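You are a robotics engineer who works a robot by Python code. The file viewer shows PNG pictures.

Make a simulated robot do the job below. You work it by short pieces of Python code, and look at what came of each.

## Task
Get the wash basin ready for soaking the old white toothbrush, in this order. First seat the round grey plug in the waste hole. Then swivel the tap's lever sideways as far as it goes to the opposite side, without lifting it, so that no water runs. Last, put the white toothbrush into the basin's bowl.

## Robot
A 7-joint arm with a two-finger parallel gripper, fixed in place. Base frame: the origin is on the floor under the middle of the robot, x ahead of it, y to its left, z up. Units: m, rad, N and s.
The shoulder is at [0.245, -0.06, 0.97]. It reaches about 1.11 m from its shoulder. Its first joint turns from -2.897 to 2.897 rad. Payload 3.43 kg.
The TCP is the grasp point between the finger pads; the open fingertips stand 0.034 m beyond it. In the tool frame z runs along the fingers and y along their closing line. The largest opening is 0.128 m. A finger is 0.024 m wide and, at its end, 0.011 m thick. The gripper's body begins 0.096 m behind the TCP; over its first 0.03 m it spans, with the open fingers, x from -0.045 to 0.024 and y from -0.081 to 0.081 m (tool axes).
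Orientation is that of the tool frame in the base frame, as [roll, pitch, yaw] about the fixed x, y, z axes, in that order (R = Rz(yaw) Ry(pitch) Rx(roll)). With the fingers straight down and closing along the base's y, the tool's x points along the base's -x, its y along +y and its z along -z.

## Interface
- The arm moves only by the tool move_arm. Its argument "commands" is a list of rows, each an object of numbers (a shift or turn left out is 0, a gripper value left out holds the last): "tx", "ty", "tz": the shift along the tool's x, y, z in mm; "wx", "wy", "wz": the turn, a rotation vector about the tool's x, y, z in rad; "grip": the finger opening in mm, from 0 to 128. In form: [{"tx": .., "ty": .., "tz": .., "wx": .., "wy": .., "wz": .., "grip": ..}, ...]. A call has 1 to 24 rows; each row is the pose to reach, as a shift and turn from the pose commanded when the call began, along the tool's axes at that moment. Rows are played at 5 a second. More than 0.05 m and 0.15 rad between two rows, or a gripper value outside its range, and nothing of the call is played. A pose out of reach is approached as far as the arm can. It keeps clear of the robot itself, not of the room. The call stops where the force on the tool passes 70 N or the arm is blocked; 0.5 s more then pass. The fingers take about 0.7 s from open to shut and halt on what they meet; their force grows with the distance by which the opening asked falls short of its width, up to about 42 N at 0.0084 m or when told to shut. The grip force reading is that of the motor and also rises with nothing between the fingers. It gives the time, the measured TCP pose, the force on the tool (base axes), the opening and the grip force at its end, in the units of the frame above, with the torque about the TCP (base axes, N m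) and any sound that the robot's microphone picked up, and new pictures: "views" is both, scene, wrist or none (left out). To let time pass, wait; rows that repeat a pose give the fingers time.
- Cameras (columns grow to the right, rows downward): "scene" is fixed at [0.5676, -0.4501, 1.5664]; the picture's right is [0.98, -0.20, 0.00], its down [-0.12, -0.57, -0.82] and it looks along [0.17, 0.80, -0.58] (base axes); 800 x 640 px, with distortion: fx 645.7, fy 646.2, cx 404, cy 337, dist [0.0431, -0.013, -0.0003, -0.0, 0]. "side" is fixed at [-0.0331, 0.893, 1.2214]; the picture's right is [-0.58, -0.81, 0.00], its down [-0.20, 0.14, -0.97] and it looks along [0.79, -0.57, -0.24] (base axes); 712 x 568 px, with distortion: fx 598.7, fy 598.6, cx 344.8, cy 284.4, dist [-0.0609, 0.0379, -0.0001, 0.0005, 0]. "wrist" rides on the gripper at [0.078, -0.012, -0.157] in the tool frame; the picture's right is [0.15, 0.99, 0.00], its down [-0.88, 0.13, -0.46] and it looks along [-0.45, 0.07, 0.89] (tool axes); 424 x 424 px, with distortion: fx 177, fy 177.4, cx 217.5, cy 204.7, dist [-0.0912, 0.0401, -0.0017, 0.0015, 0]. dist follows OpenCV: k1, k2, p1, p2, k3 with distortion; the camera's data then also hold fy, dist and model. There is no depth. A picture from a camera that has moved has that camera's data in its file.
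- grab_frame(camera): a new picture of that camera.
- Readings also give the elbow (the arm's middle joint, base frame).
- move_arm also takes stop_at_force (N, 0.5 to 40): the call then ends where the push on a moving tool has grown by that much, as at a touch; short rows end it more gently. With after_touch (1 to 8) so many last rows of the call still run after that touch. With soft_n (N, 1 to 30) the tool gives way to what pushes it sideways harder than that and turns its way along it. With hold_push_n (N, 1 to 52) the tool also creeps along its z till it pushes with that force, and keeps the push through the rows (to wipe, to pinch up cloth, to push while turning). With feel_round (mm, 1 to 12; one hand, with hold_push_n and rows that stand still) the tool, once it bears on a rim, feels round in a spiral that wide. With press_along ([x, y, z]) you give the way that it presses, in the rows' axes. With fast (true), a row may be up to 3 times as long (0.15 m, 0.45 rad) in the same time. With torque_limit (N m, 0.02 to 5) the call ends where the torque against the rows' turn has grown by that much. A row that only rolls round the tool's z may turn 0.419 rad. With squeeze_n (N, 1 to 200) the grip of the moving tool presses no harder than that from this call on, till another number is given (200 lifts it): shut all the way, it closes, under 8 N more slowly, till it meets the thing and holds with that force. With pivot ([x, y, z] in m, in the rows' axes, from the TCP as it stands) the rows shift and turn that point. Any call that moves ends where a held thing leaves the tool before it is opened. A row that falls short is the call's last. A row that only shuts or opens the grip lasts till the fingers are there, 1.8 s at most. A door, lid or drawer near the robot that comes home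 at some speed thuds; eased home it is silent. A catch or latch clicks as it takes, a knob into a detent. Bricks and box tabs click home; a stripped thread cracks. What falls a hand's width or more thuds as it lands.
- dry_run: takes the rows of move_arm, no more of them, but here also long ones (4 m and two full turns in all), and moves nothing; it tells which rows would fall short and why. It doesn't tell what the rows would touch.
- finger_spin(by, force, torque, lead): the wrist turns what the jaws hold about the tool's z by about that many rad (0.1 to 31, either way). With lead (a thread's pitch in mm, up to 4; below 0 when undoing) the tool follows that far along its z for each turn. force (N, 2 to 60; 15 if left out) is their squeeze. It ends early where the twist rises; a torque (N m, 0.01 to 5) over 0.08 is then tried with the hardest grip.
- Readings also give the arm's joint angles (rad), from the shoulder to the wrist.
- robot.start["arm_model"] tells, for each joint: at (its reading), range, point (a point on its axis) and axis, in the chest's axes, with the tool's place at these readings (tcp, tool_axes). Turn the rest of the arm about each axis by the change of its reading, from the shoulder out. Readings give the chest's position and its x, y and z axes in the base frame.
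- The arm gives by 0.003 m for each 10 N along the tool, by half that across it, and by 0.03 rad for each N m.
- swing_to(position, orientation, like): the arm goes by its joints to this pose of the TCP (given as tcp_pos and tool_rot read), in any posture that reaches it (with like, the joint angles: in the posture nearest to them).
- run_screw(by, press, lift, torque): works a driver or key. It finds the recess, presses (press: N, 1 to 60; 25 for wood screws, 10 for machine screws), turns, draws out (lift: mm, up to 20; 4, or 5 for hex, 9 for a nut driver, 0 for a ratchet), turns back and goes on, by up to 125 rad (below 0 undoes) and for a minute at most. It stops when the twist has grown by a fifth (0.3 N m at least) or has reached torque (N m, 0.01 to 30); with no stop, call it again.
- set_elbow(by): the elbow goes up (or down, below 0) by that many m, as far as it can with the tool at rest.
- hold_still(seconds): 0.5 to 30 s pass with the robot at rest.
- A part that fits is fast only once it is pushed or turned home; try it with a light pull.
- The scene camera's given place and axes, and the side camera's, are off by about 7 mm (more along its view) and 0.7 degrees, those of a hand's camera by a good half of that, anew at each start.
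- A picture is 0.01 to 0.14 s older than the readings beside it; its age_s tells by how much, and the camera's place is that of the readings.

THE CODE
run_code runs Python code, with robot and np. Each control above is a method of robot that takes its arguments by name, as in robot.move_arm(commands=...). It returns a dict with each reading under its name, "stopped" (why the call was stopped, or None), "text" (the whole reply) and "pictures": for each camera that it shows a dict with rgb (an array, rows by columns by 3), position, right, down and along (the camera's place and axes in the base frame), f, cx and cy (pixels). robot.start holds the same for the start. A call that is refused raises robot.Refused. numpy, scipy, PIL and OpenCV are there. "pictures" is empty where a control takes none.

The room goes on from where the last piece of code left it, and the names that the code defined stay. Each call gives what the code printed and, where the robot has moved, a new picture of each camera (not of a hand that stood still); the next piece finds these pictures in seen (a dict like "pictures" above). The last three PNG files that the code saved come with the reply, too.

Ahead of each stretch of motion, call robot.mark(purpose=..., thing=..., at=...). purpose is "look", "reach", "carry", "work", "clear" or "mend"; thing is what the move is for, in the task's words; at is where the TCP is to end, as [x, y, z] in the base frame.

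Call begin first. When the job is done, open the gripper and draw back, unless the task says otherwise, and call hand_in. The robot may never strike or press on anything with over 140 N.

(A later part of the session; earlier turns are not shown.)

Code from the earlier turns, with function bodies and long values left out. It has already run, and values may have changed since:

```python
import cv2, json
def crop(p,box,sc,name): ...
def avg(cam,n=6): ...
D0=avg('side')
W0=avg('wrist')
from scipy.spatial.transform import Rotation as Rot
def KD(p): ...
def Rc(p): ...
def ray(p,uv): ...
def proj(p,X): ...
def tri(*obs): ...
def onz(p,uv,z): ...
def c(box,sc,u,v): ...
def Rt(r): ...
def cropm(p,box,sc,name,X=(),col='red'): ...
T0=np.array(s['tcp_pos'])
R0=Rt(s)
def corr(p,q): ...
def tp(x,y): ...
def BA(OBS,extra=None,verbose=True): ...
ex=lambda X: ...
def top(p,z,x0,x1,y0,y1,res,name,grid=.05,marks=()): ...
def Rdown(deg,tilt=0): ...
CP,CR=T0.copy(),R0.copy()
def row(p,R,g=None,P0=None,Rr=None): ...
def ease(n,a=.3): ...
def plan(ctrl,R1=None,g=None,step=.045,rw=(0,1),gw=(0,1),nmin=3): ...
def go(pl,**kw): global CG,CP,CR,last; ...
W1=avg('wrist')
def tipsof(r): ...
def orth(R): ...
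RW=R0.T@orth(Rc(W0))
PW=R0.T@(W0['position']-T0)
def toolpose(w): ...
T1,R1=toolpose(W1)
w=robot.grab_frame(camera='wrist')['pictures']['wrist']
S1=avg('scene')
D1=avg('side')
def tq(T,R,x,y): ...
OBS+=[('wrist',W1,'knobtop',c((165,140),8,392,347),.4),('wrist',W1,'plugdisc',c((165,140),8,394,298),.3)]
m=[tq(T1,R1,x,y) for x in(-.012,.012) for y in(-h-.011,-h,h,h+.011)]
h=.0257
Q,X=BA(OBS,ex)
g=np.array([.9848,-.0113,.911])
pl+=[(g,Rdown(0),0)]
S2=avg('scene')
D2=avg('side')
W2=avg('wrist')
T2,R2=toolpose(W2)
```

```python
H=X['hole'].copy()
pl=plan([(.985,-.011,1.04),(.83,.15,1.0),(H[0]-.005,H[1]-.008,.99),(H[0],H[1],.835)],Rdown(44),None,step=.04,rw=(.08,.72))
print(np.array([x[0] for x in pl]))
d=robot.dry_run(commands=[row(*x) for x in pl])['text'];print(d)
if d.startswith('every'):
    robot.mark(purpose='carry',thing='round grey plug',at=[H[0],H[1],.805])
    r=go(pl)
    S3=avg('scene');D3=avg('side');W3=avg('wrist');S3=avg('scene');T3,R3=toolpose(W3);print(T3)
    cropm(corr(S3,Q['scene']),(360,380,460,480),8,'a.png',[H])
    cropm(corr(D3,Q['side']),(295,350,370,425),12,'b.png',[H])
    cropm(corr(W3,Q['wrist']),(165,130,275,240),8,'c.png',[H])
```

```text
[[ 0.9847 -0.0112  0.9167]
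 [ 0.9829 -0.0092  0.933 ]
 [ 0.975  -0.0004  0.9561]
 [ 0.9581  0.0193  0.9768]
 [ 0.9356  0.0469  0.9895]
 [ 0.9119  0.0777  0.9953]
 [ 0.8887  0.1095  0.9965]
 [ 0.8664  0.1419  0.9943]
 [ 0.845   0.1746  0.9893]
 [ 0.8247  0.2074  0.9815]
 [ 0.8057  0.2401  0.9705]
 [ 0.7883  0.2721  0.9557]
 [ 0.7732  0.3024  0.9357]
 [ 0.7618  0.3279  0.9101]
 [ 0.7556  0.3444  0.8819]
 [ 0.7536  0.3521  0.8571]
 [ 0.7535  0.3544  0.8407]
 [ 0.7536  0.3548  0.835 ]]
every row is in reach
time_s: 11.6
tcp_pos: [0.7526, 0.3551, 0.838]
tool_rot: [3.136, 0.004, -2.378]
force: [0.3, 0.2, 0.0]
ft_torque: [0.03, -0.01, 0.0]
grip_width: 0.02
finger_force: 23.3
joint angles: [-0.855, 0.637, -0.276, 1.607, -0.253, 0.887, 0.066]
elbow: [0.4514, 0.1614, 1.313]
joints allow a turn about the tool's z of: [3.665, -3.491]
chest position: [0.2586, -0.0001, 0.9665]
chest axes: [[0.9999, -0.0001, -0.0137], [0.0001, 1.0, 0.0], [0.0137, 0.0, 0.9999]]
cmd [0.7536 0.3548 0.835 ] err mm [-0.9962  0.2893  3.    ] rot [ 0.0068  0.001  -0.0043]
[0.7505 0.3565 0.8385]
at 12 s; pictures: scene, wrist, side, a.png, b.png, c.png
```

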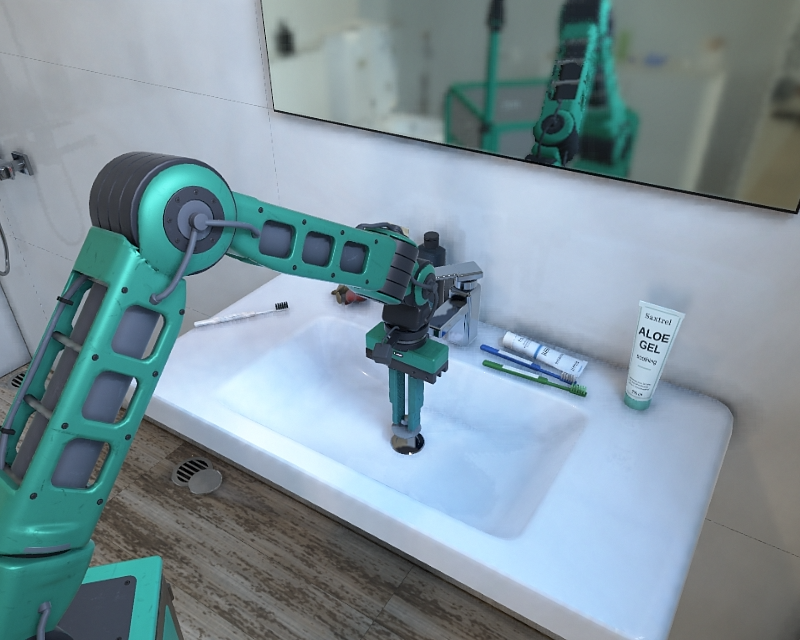

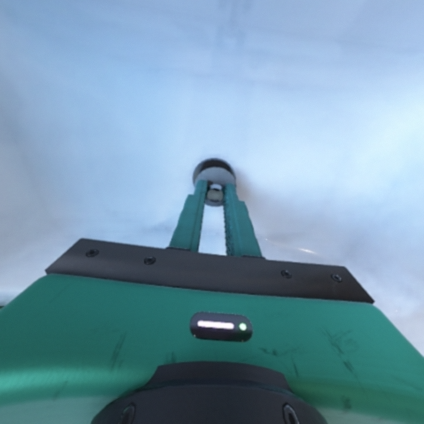

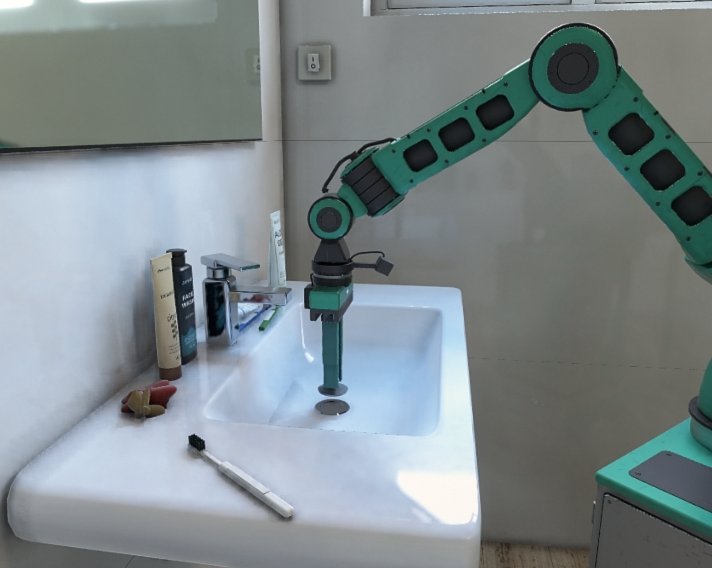

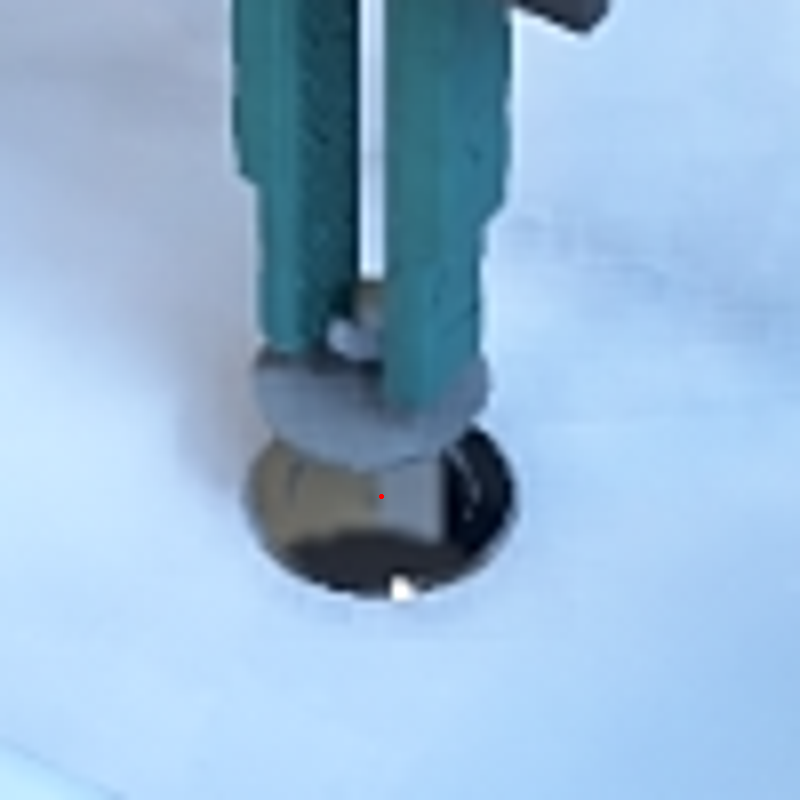

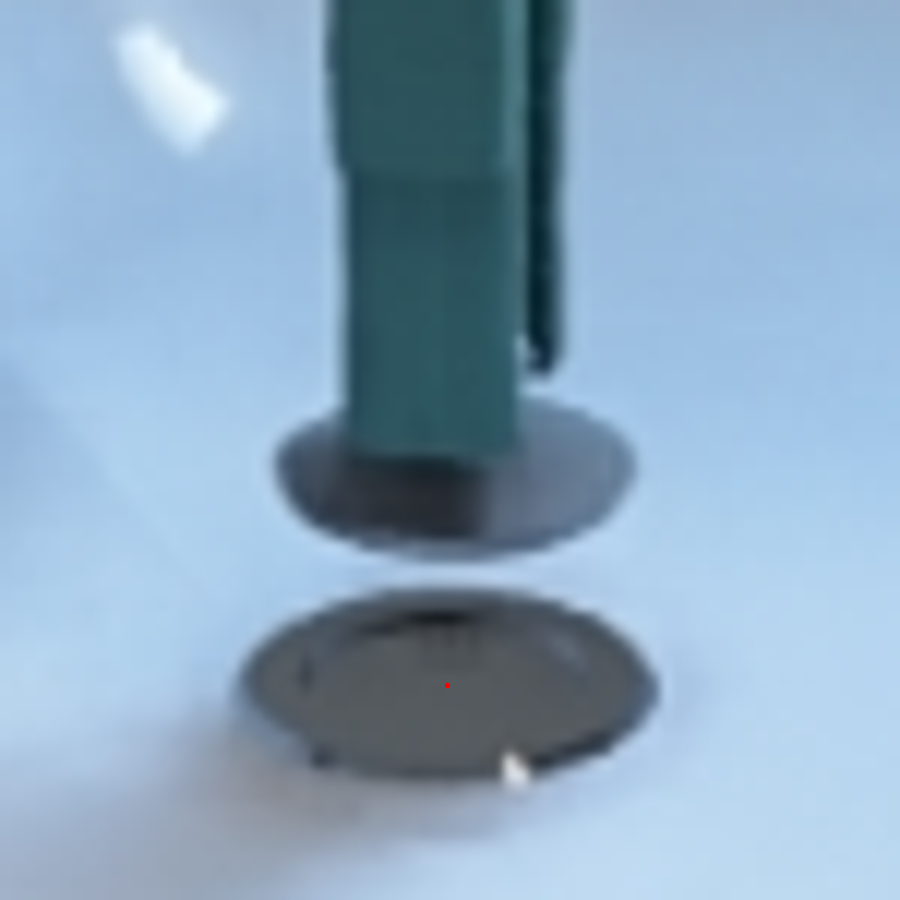

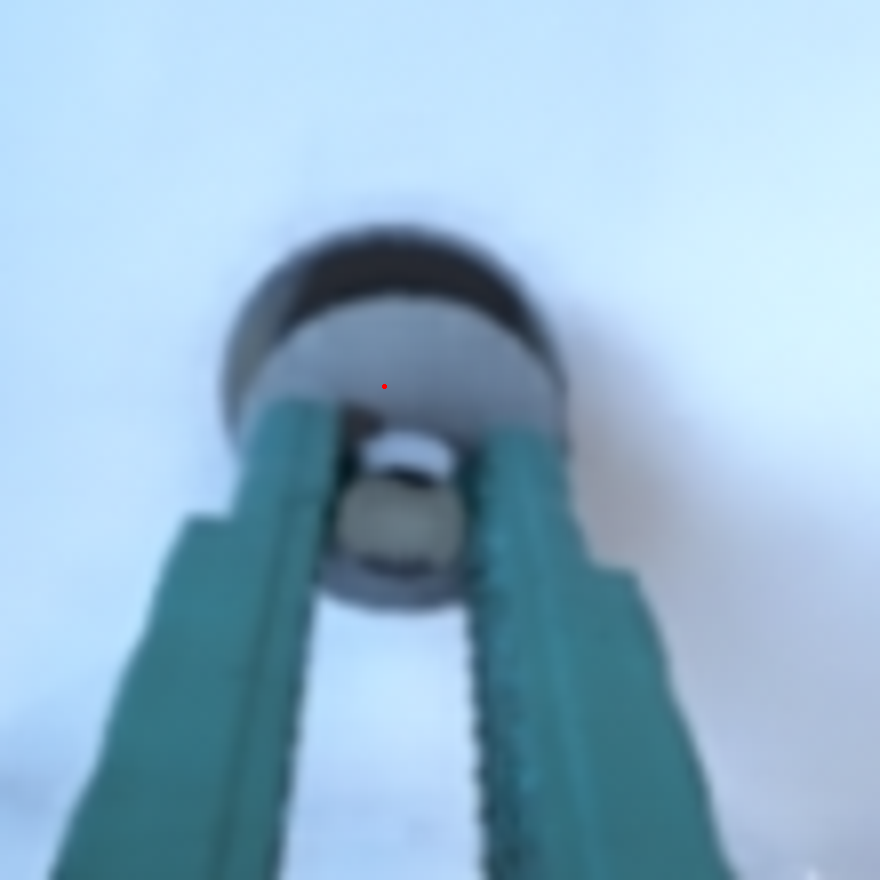

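```python
Sc=corr(S3,Q['scene']);Dc=corr(D3,Q['side']);Wc=corr(W3,Q['wrist'])
pd,e=tri((Sc,c((360,380),8,372,385)),(Dc,c((295,350),12,456,468)));print(pd,e,pd-H)
print(tri((Sc,c((360,380),8,381,496)),(Dc,c((295,350),12,450,685))))
print(onz(Wc,c((165,130),8,404,456),pd[2]),onz(Wc,c((165,130),8,392,392),H[2]))
top(Sc,pd[2],.70,.81,.30,.41,.000125,'a.png',.01,[(pd[0],pd[1],.026),(pd[0],pd[1])])
top(Wc,H[2],.70,.81,.30,.41,.000125,'b.png',.01,[(H[0],H[1],.030),(H[0],H[1])])
top(Wc,pd[2],.70,.81,.30,.41,.000125,'c.png',.01,[(pd[0],pd[1],.026),(pd[0],pd[1])])
```

```text
[0.7515 0.3544 0.7914] [np.float64(0.3), np.float64(0.3)] [-0.0021 -0.0004  0.0344]
(array([0.7533, 0.3546, 0.7571]), [np.float64(0.1), np.float64(0.1)])
[0.7505 0.3567 0.7914] [0.7532 0.3564 0.7569]
at 12 s; pictures: a.png, b.png, c.png
```

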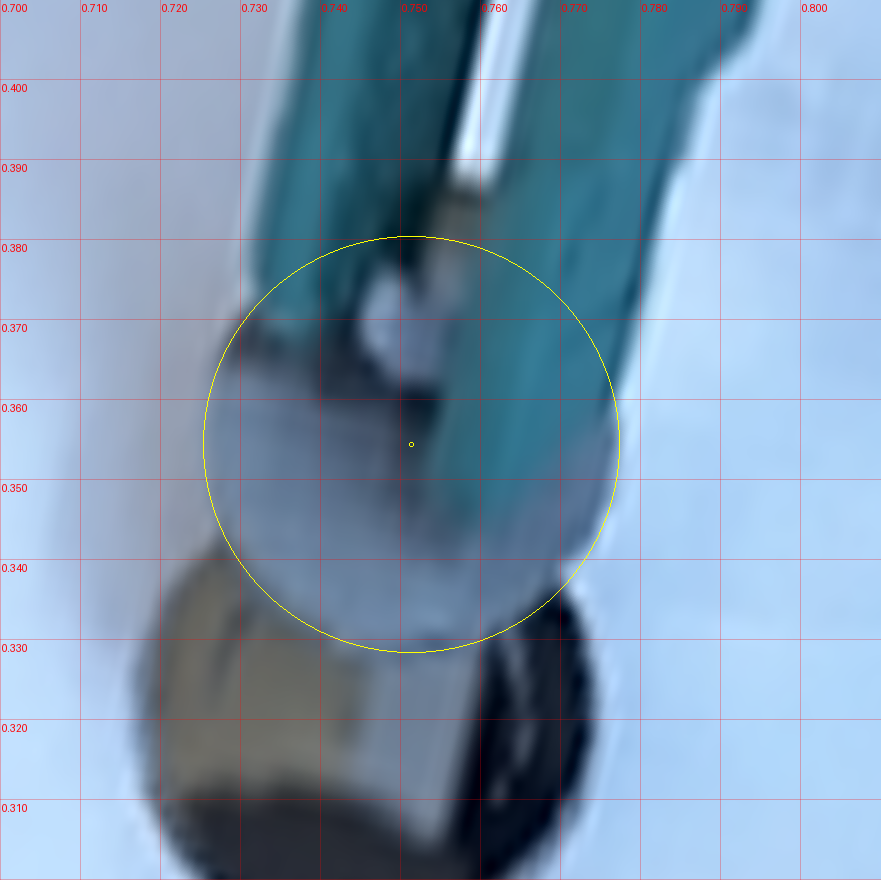

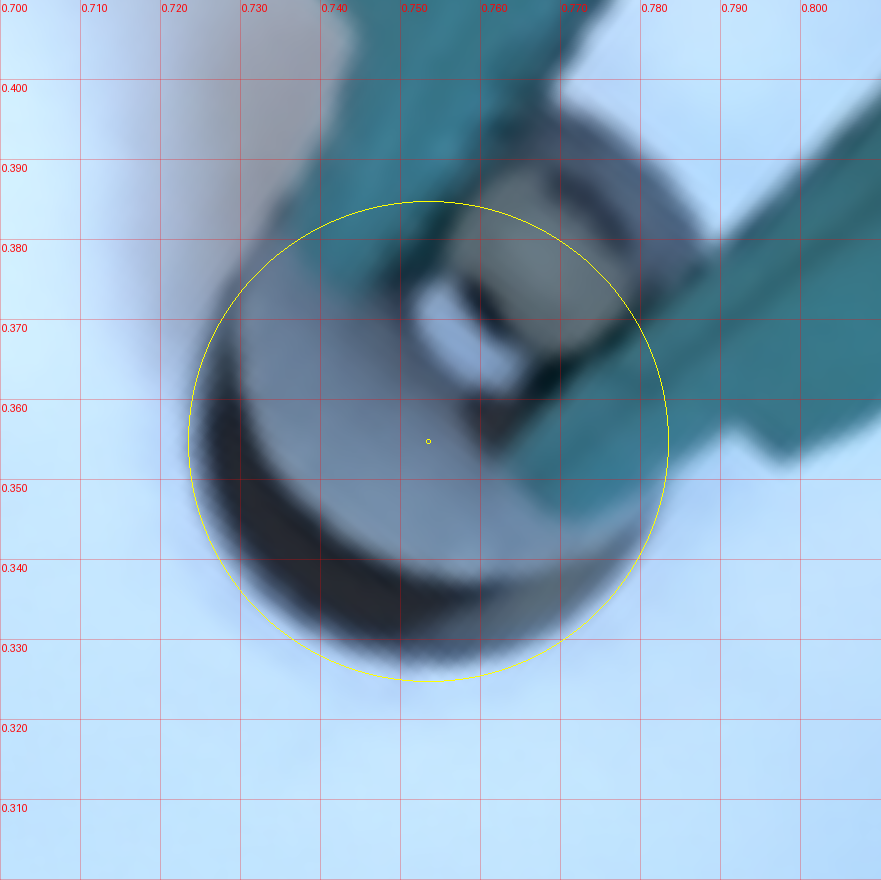

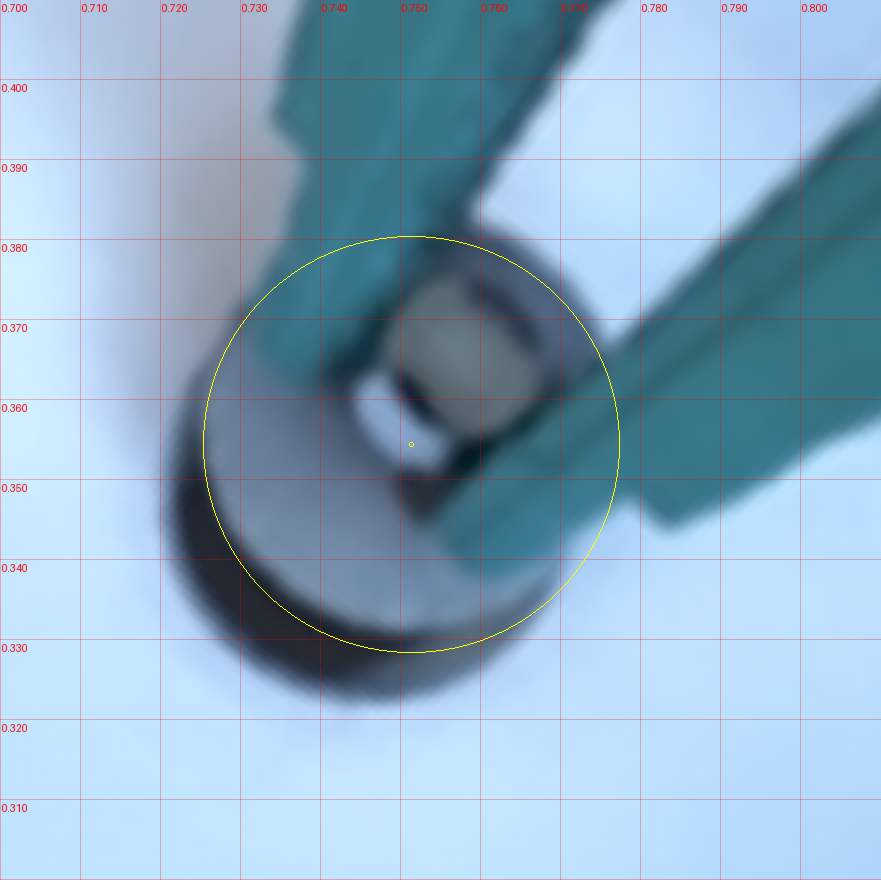

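```python
b=CP+np.array([.0023,.0001,0]);zs=[.005,.010,.015,.020,.024,.027,.029,.031,.033,.035,.037,.039,.041]
pl=[(CP+(b-CP)*min(1,(i+1)/3)-np.array([0,0,z]),CR,None) for i,z in enumerate(zs)]
robot.mark(purpose='carry',thing='round grey plug',at=[H[0],H[1],.804])
r=go(pl,stop_at_force=6)
W4=avg('wrist');S4=avg('scene');D4=avg('side');T4,R4=toolpose(W4);print(T4)
cropm(corr(S4,Q['scene']),(360,380,460,480),8,'a.png',[H])
cropm(corr(D4,Q['side']),(295,350,370,425),12,'b.png',[H])
cropm(corr(W4,Q['wrist']),(165,130,275,240),8,'c.png',[H])
```

```text
time_s: 14.0
tcp_pos: [0.7546, 0.3545, 0.8089]
tool_rot: [3.137, 0.004, -2.378]
force: [0.3, -0.7, -0.2]
ft_torque: [-0.02, 0.01, -0.01]
grip_width: 0.02
finger_force: 23.8
joint angles: [-0.852, 0.679, -0.278, 1.618, -0.251, 0.834, 0.059]
elbow: [0.4622, 0.168, 1.3003]
joints allow a turn about the tool's z of: [3.665, -3.491]
chest position: [0.2586, -0.0001, 0.9664]
chest axes: [[0.9999, -0.0001, -0.0137], [0.0001, 1.0, 0.0], [0.0137, 0.0, 0.9999]]
stopped in row 10: the force on the tool changed by as much as was asked; the commanded pose now lies on the row's line, as far along as the tool got
cmd [0.7546 0.3545 0.8089] err mm [0. 0. 0.] rot [ 0.0061  0.0003 -0.0043]
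[0.7532 0.356  0.8066]
at 14 s; pictures: scene, wrist, side, a.png, b.png, c.png
```

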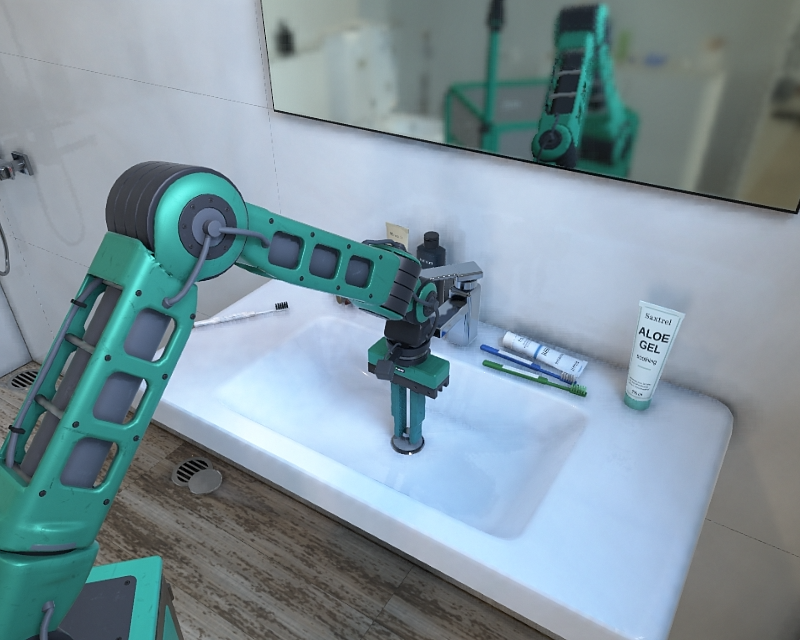

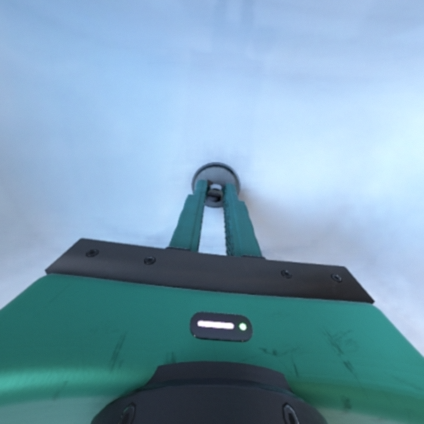

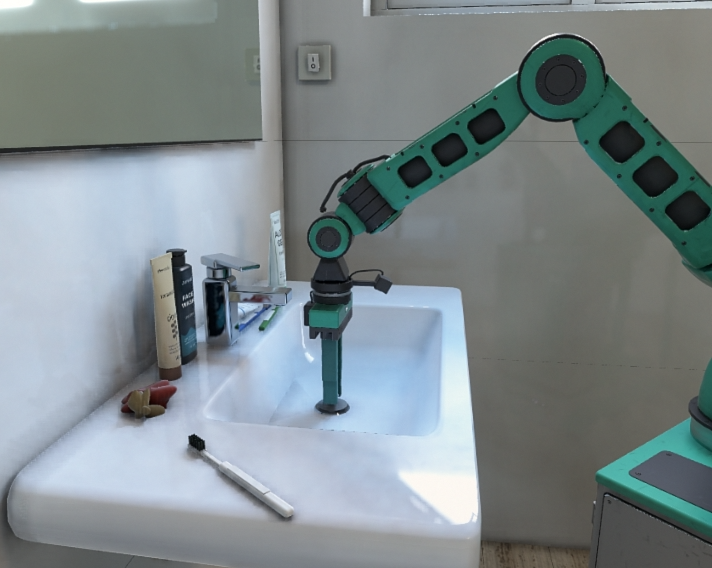

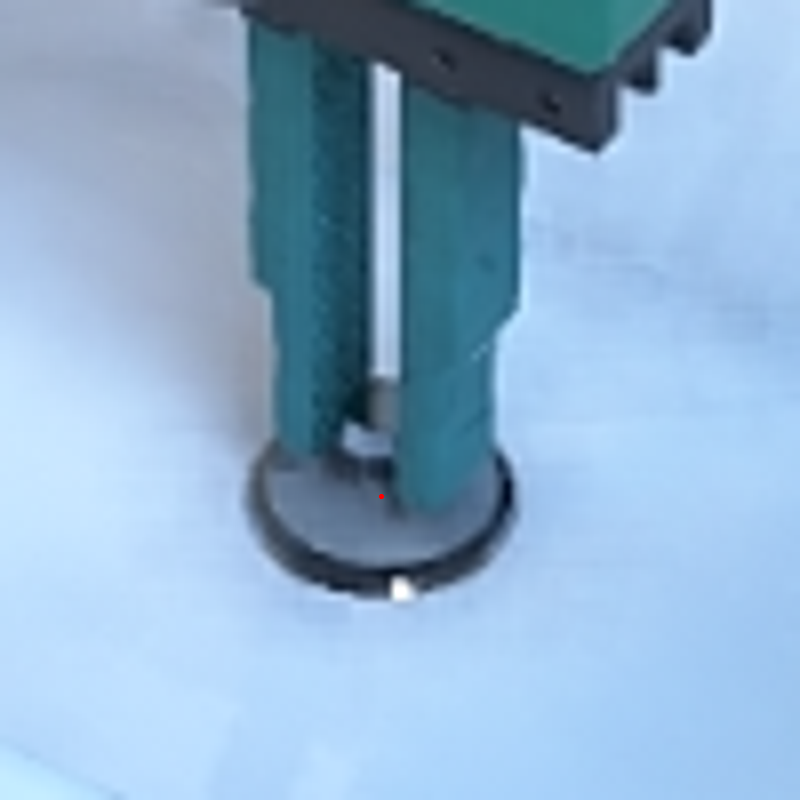

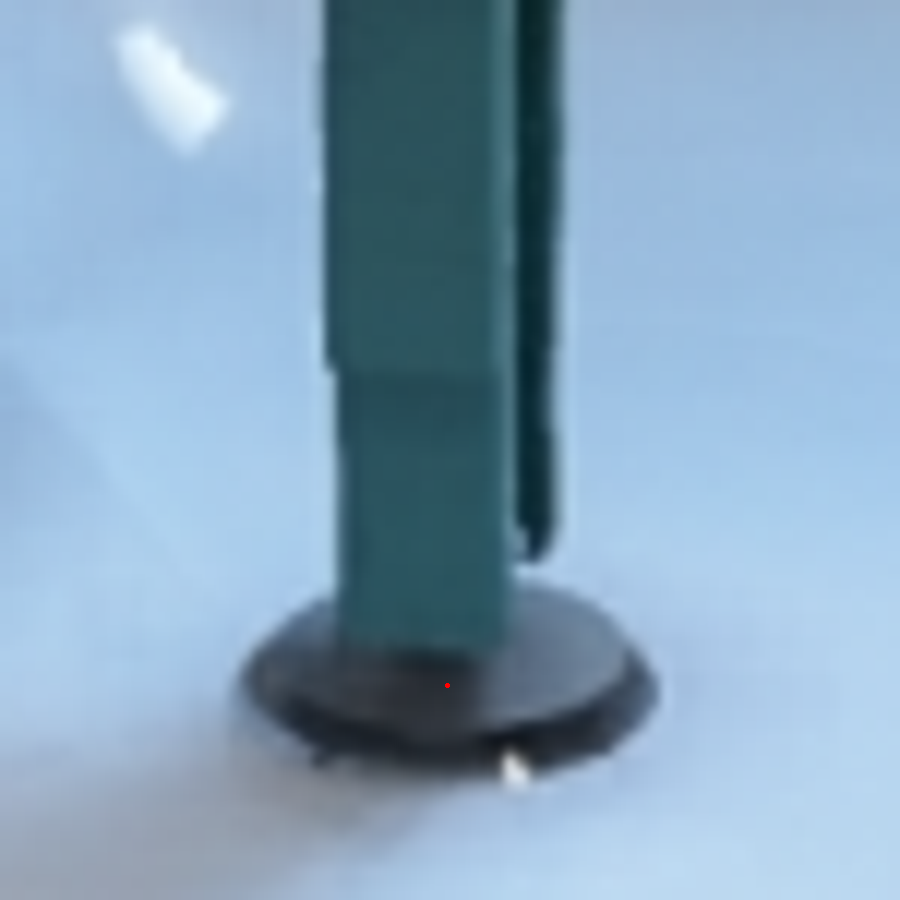

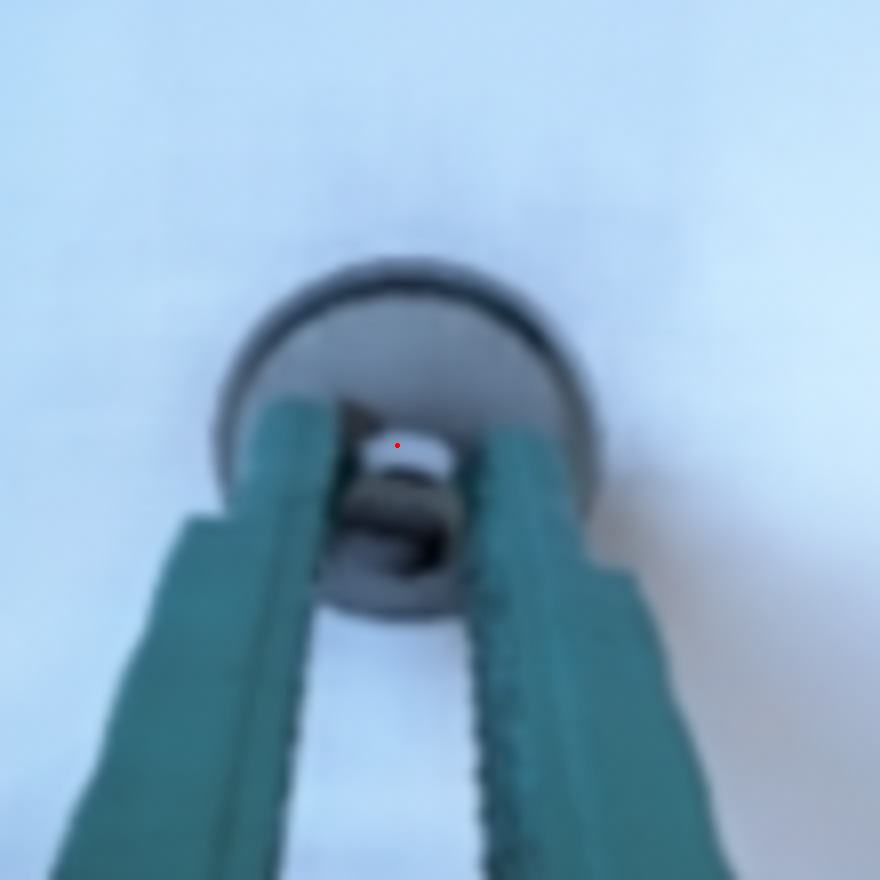

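```python
Sc=corr(S4,Q['scene']);Dc=corr(D4,Q['side']);Wc=corr(W4,Q['wrist'])
# shift of the fingers between the hover and now, by template matching
def shift(a,b,box,rng=25,sc=8):
    A=cv2.resize(a['rgb'][box[1]:box[3],box[0]:box[2]].astype('f4'),None,fx=sc,fy=sc,interpolation=cv2.INTER_CUBIC)
    B=cv2.resize(b['rgb'][box[1]-rng:box[3]+rng,box[0]-rng:box[2]+rng].astype('f4'),None,fx=sc,fy=sc,interpolation=cv2.INTER_CUBIC)
    M=cv2.matchTemplate(B,A,cv2.TM_CCOEFF_NORMED);_,mx,_,l=cv2.minMaxLoc(M);return np.array(l)/sc-rng,mx
ds,m1=shift(S3,S4,(386,395,427,415));dd,m2=shift(D3,D4,(320,356,345,378));print(ds,m1,dd,m2)
p0=T3.copy();p1,e=tri((Sc,proj(Sc,p0)+ds),(Dc,proj(Dc,p0)+dd));print(p1-p0,e,'plug-hole',pd+p1-p0-H)
pn=pd+p1-p0
def circ(cn,r,n=48): return [cn+r*np.array([np.cos(a),np.sin(a),0]) for a in np.linspace(0,2*np.pi,n,endpoint=False)]
cropm(corr(D0,Q['side']),(310,390,355,422),20,'a.png',circ(H+[0,0,.0012],.03)+circ(H+[0,0,.0012],.022)+circ(H-[0,0,.0012],.022))
cropm(Dc,(310,390,355,422),20,'b.png',circ(H+[0,0,.0012],.03)+circ(pn,.026))
cropm(corr(D1,Q['side']),(388,270,424,296),25,'c.png',circ(X['plugdisc'],.026)+circ(X['plugdisc']-[0,0,.005],.020))
```

```text
[ 1.75  12.875] 0.9667724967002869 [-0.625 16.25 ] 0.9919605255126953
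[ 0.0028 -0.0001 -0.0303] [np.float64(0.4), np.float64(0.4)] plug-hole [ 0.0007 -0.0005  0.0041]
at 14 s; pictures: a.png, b.png, c.png
```

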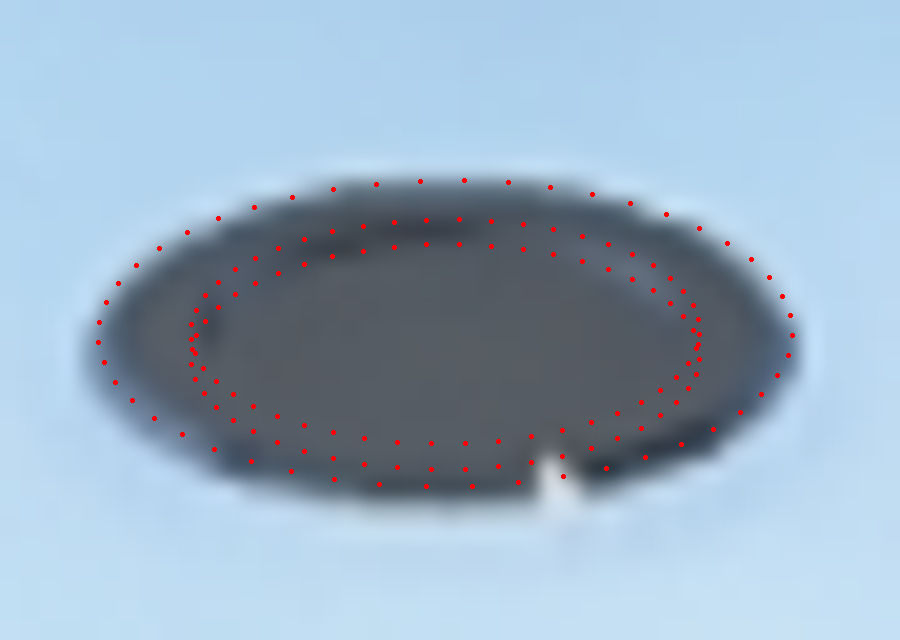

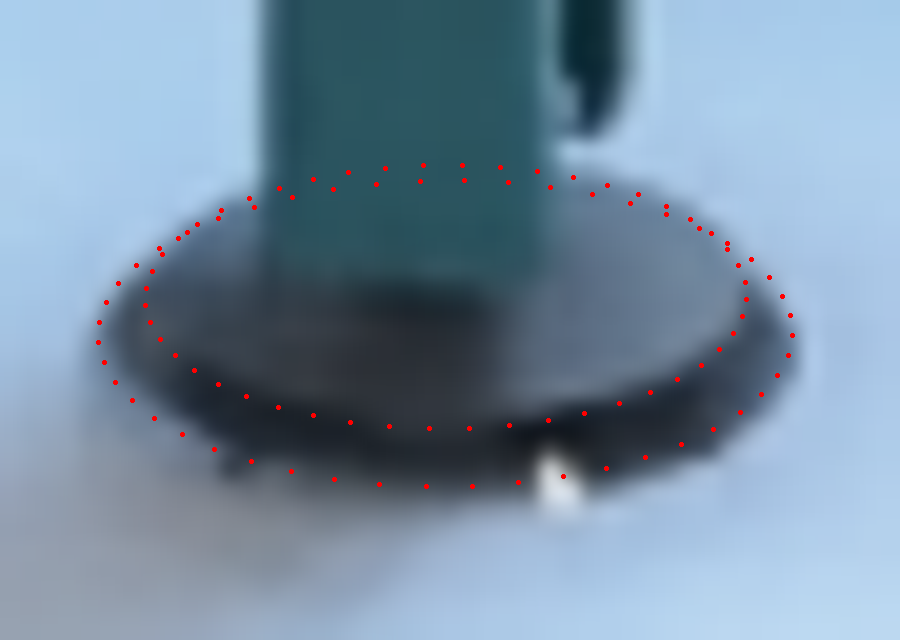

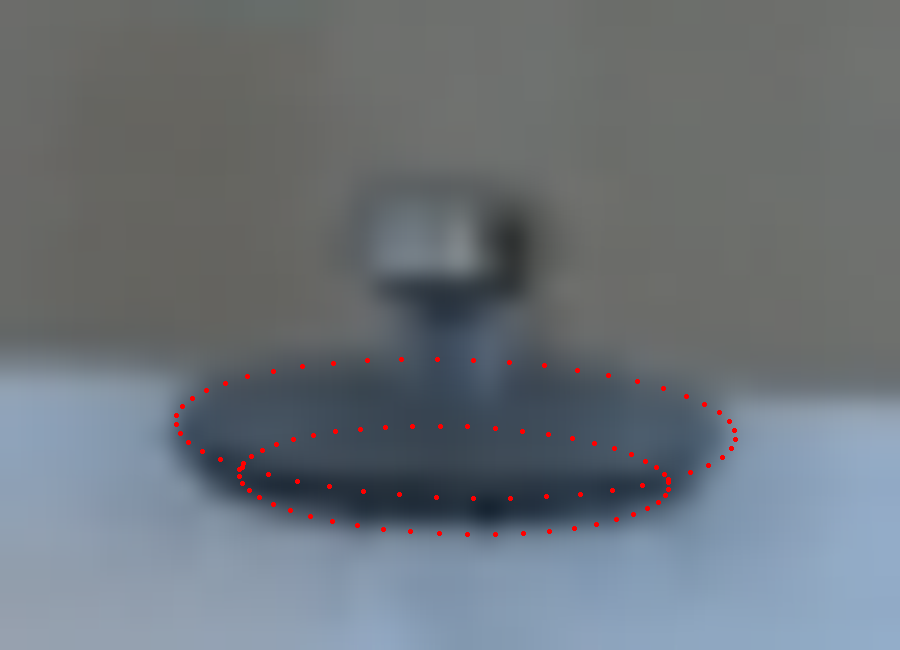

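```python
CP=np.array([b[0],b[1],.805])
robot.mark(purpose='work',thing='round grey plug',at=[H[0],H[1],.806])
r=go([(CP,CR,None)]*8,hold_push_n=12)
W5=avg('wrist',3);S5=avg('scene',3);D5=avg('side',3);T5,R5=toolpose(W5);print(T5)
ds,m1=shift(S4,S5,(388,408,429,428));dd,m2=shift(D4,D5,(320,372,345,394));print(ds,m1,dd,m2)
p1,e=tri((Sc,proj(Sc,T4)+ds),(Dc,proj(Dc,T4)+dd));print(p1-T4,e)
cropm(corr(S5,Q['scene']),(360,380,460,480),8,'a.png',[H])
cropm(corr(D5,Q['side']),(310,390,355,422),20,'b.png',circ(H+[0,0,.0012],.03)+circ(pn,.026))
cropm(corr(W5,Q['wrist']),(165,130,275,240),8,'c.png',[H])
```

```text
time_s: 15.8
tcp_pos: [0.7544, 0.3548, 0.8087]
tool_rot: [3.141, 0.005, -2.378]
force: [1.2, -1.5, 11.0]
mean force: [0.81, -1.5, 10.37]
ft_torque: [-0.07, -0.02, 0.0]
grip_width: 0.02
finger_force: 23.6
joint angles: [-0.853, 0.681, -0.278, 1.618, -0.25, 0.833, 0.059]
elbow: [0.4632, 0.1702, 1.298]
joints allow a turn about the tool's z of: [3.665, -3.491]
chest position: [0.2584, -0.0003, 0.9665]
chest axes: [[0.9999, -0.0001, -0.0134], [0.0001, 1.0, 0.0001], [0.0134, -0.0001, 0.9999]]
cmd [0.7559 0.3549 0.805 ] err mm [-1.4962 -0.1107  3.7   ] rot [ 0.0039 -0.0032 -0.0044]
[0.7546 0.3573 0.8073]
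[-0.25  -0.125] 0.9924924373626709 [-0.125  0.   ] 0.9966157674789429
[-0.0003  0.0004  0.0001] [np.float64(0.1), np.float64(0.1)]
at 16 s; pictures: scene, wrist, side, a.png, b.png, c.png
```

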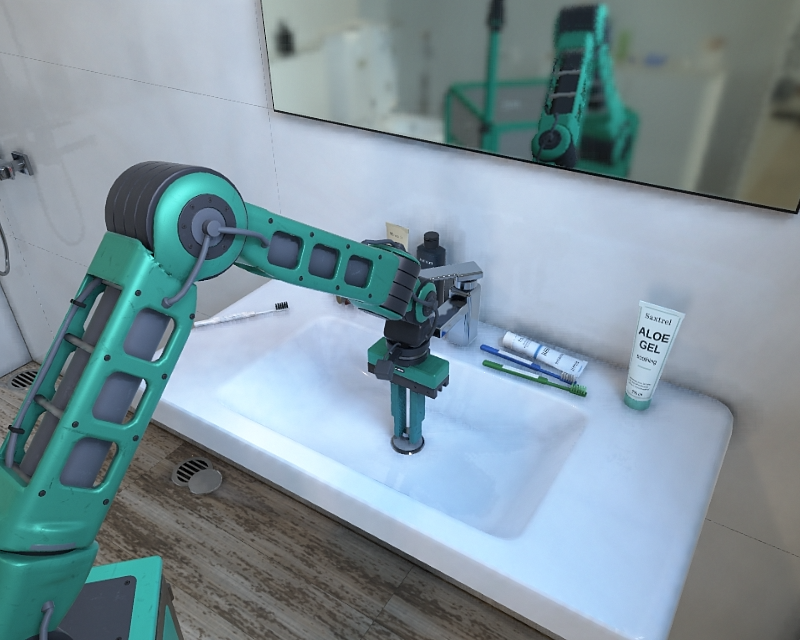

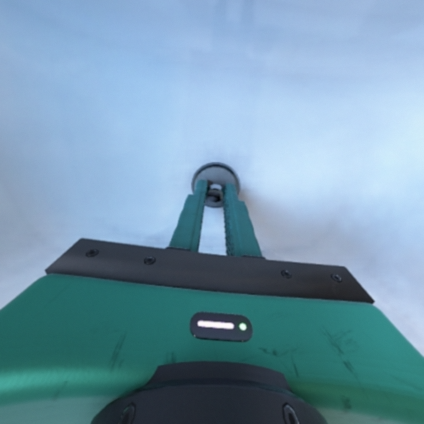

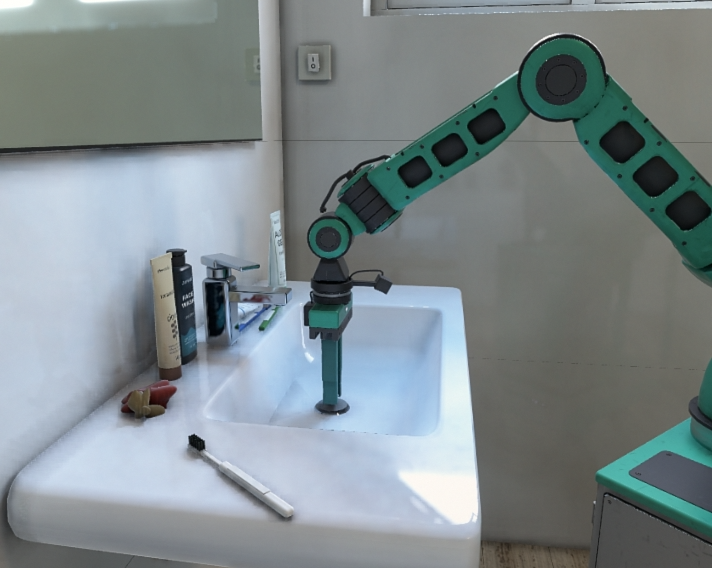

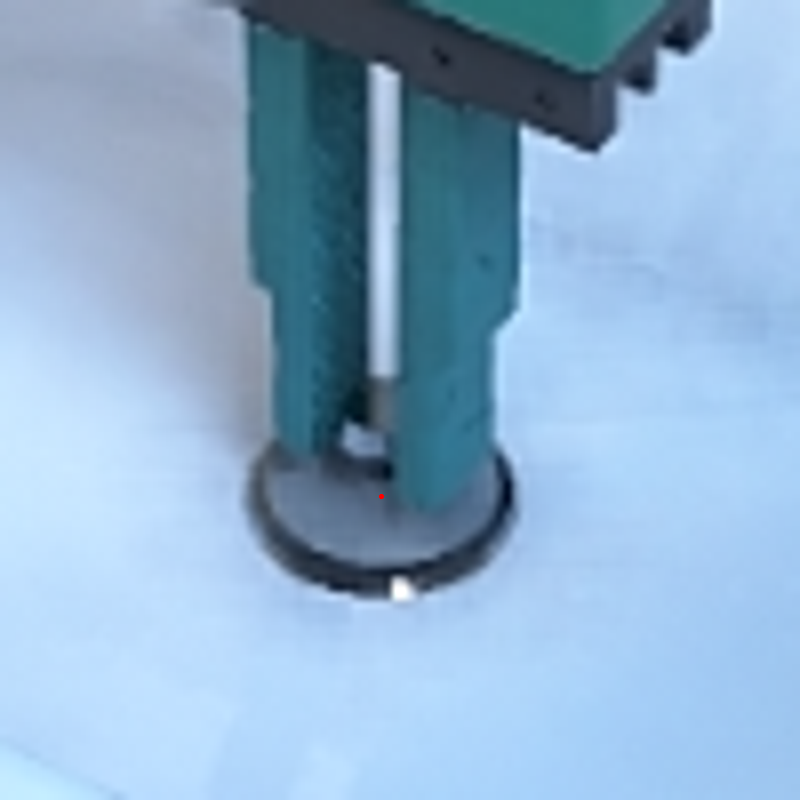

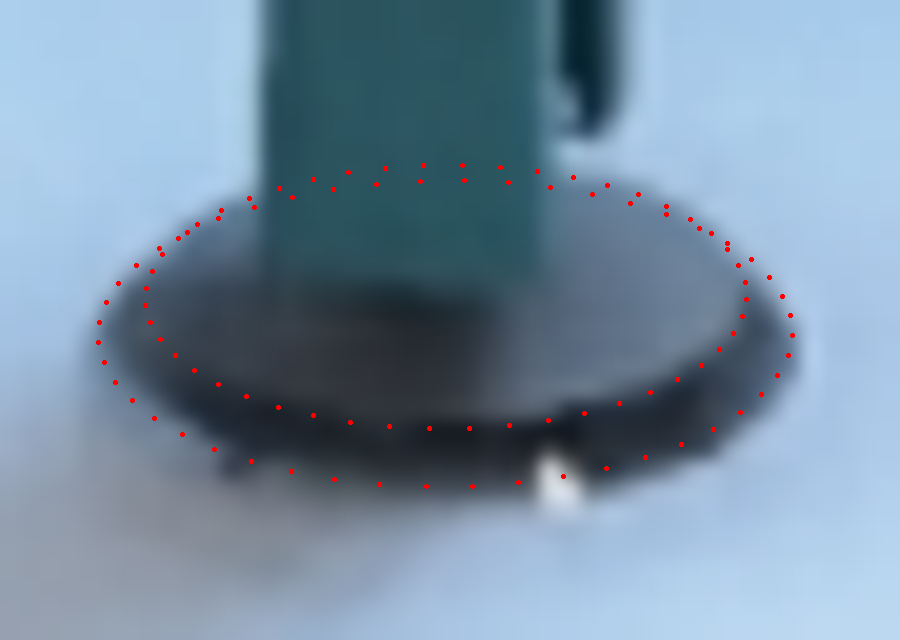

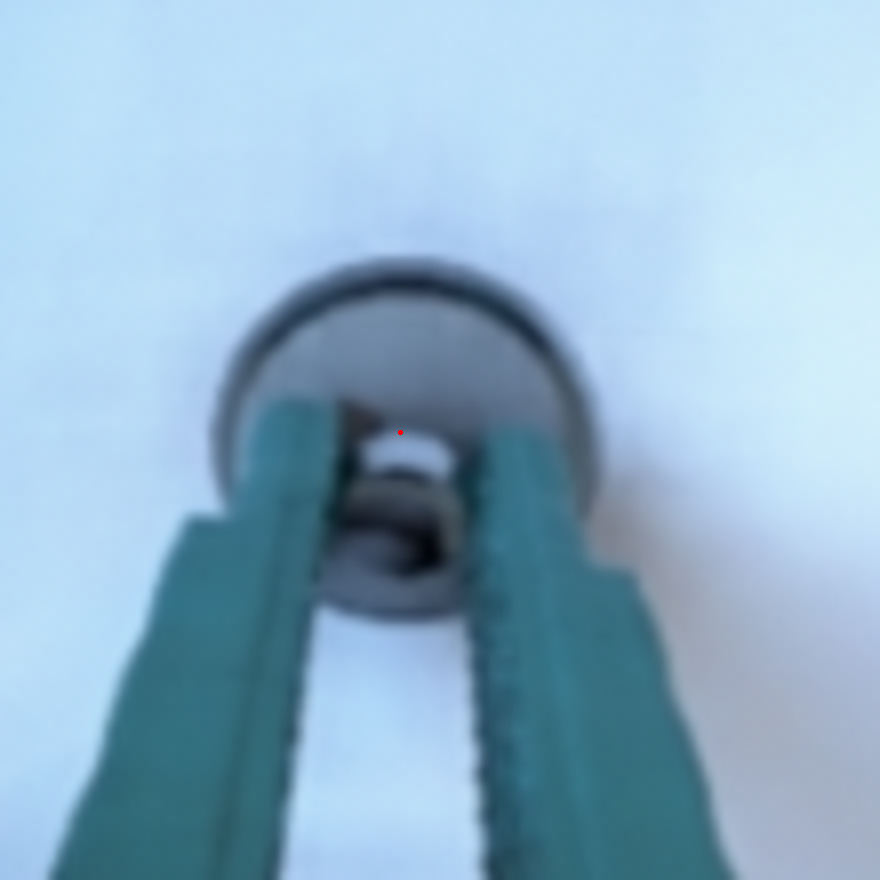

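```python
r=go([(CP,CR,None)]*6,hold_push_n=24,squeeze_n=40)
W6=avg('wrist',3);S6=avg('scene',3);D6=avg('side',3);T6,R6=toolpose(W6);print(T6)
ds,m1=shift(S4,S6,(388,408,429,428));dd,m2=shift(D4,D6,(320,372,345,394));print(ds,m1,dd,m2)
p1,e=tri((Sc,proj(Sc,T4)+ds),(Dc,proj(Dc,T4)+dd));print(p1-T4,e)
cropm(corr(D6,Q['side']),(310,390,355,422),20,'b.png',circ(H+[0,0,.0012],.03)+circ(pn,.026))
cropm(corr(W6,Q['wrist']),(165,130,275,240),8,'c.png',[H])
```

```text
time_s: 17.2
tcp_pos: [0.7552, 0.3562, 0.8075]
tool_rot: [-3.141, 0.006, -2.378]
force: [-1.4, -2.8, 21.3]
mean force: [-0.86, -3.05, 21.9]
ft_torque: [-0.13, 0.05, -0.02]
grip_width: 0.0199
finger_force: 40.9
joint angles: [-0.853, 0.681, -0.276, 1.616, -0.248, 0.833, 0.061]
elbow: [0.4632, 0.1702, 1.298]
joints allow a turn about the tool's z of: [3.665, -3.491]
chest position: [0.2571, -0.0011, 0.967]
chest axes: [[0.9999, -0.0001, -0.0131], [0.0001, 1.0, 0.0003], [0.0131, -0.0003, 0.9999]]
cmd [0.7559 0.3549 0.805 ] err mm [-0.6962  1.2893  2.5   ] rot [ 0.0037 -0.0047 -0.0044]
[0.7545 0.3575 0.8072]
[-0.25 -0.25] 0.9845835566520691 [-0.25   0.125] 0.9923332929611206
[-0.0003  0.0007  0.    ] [np.float64(0.0), np.float64(0.0)]
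at 17 s; pictures: scene, wrist, side, b.png, c.png
```

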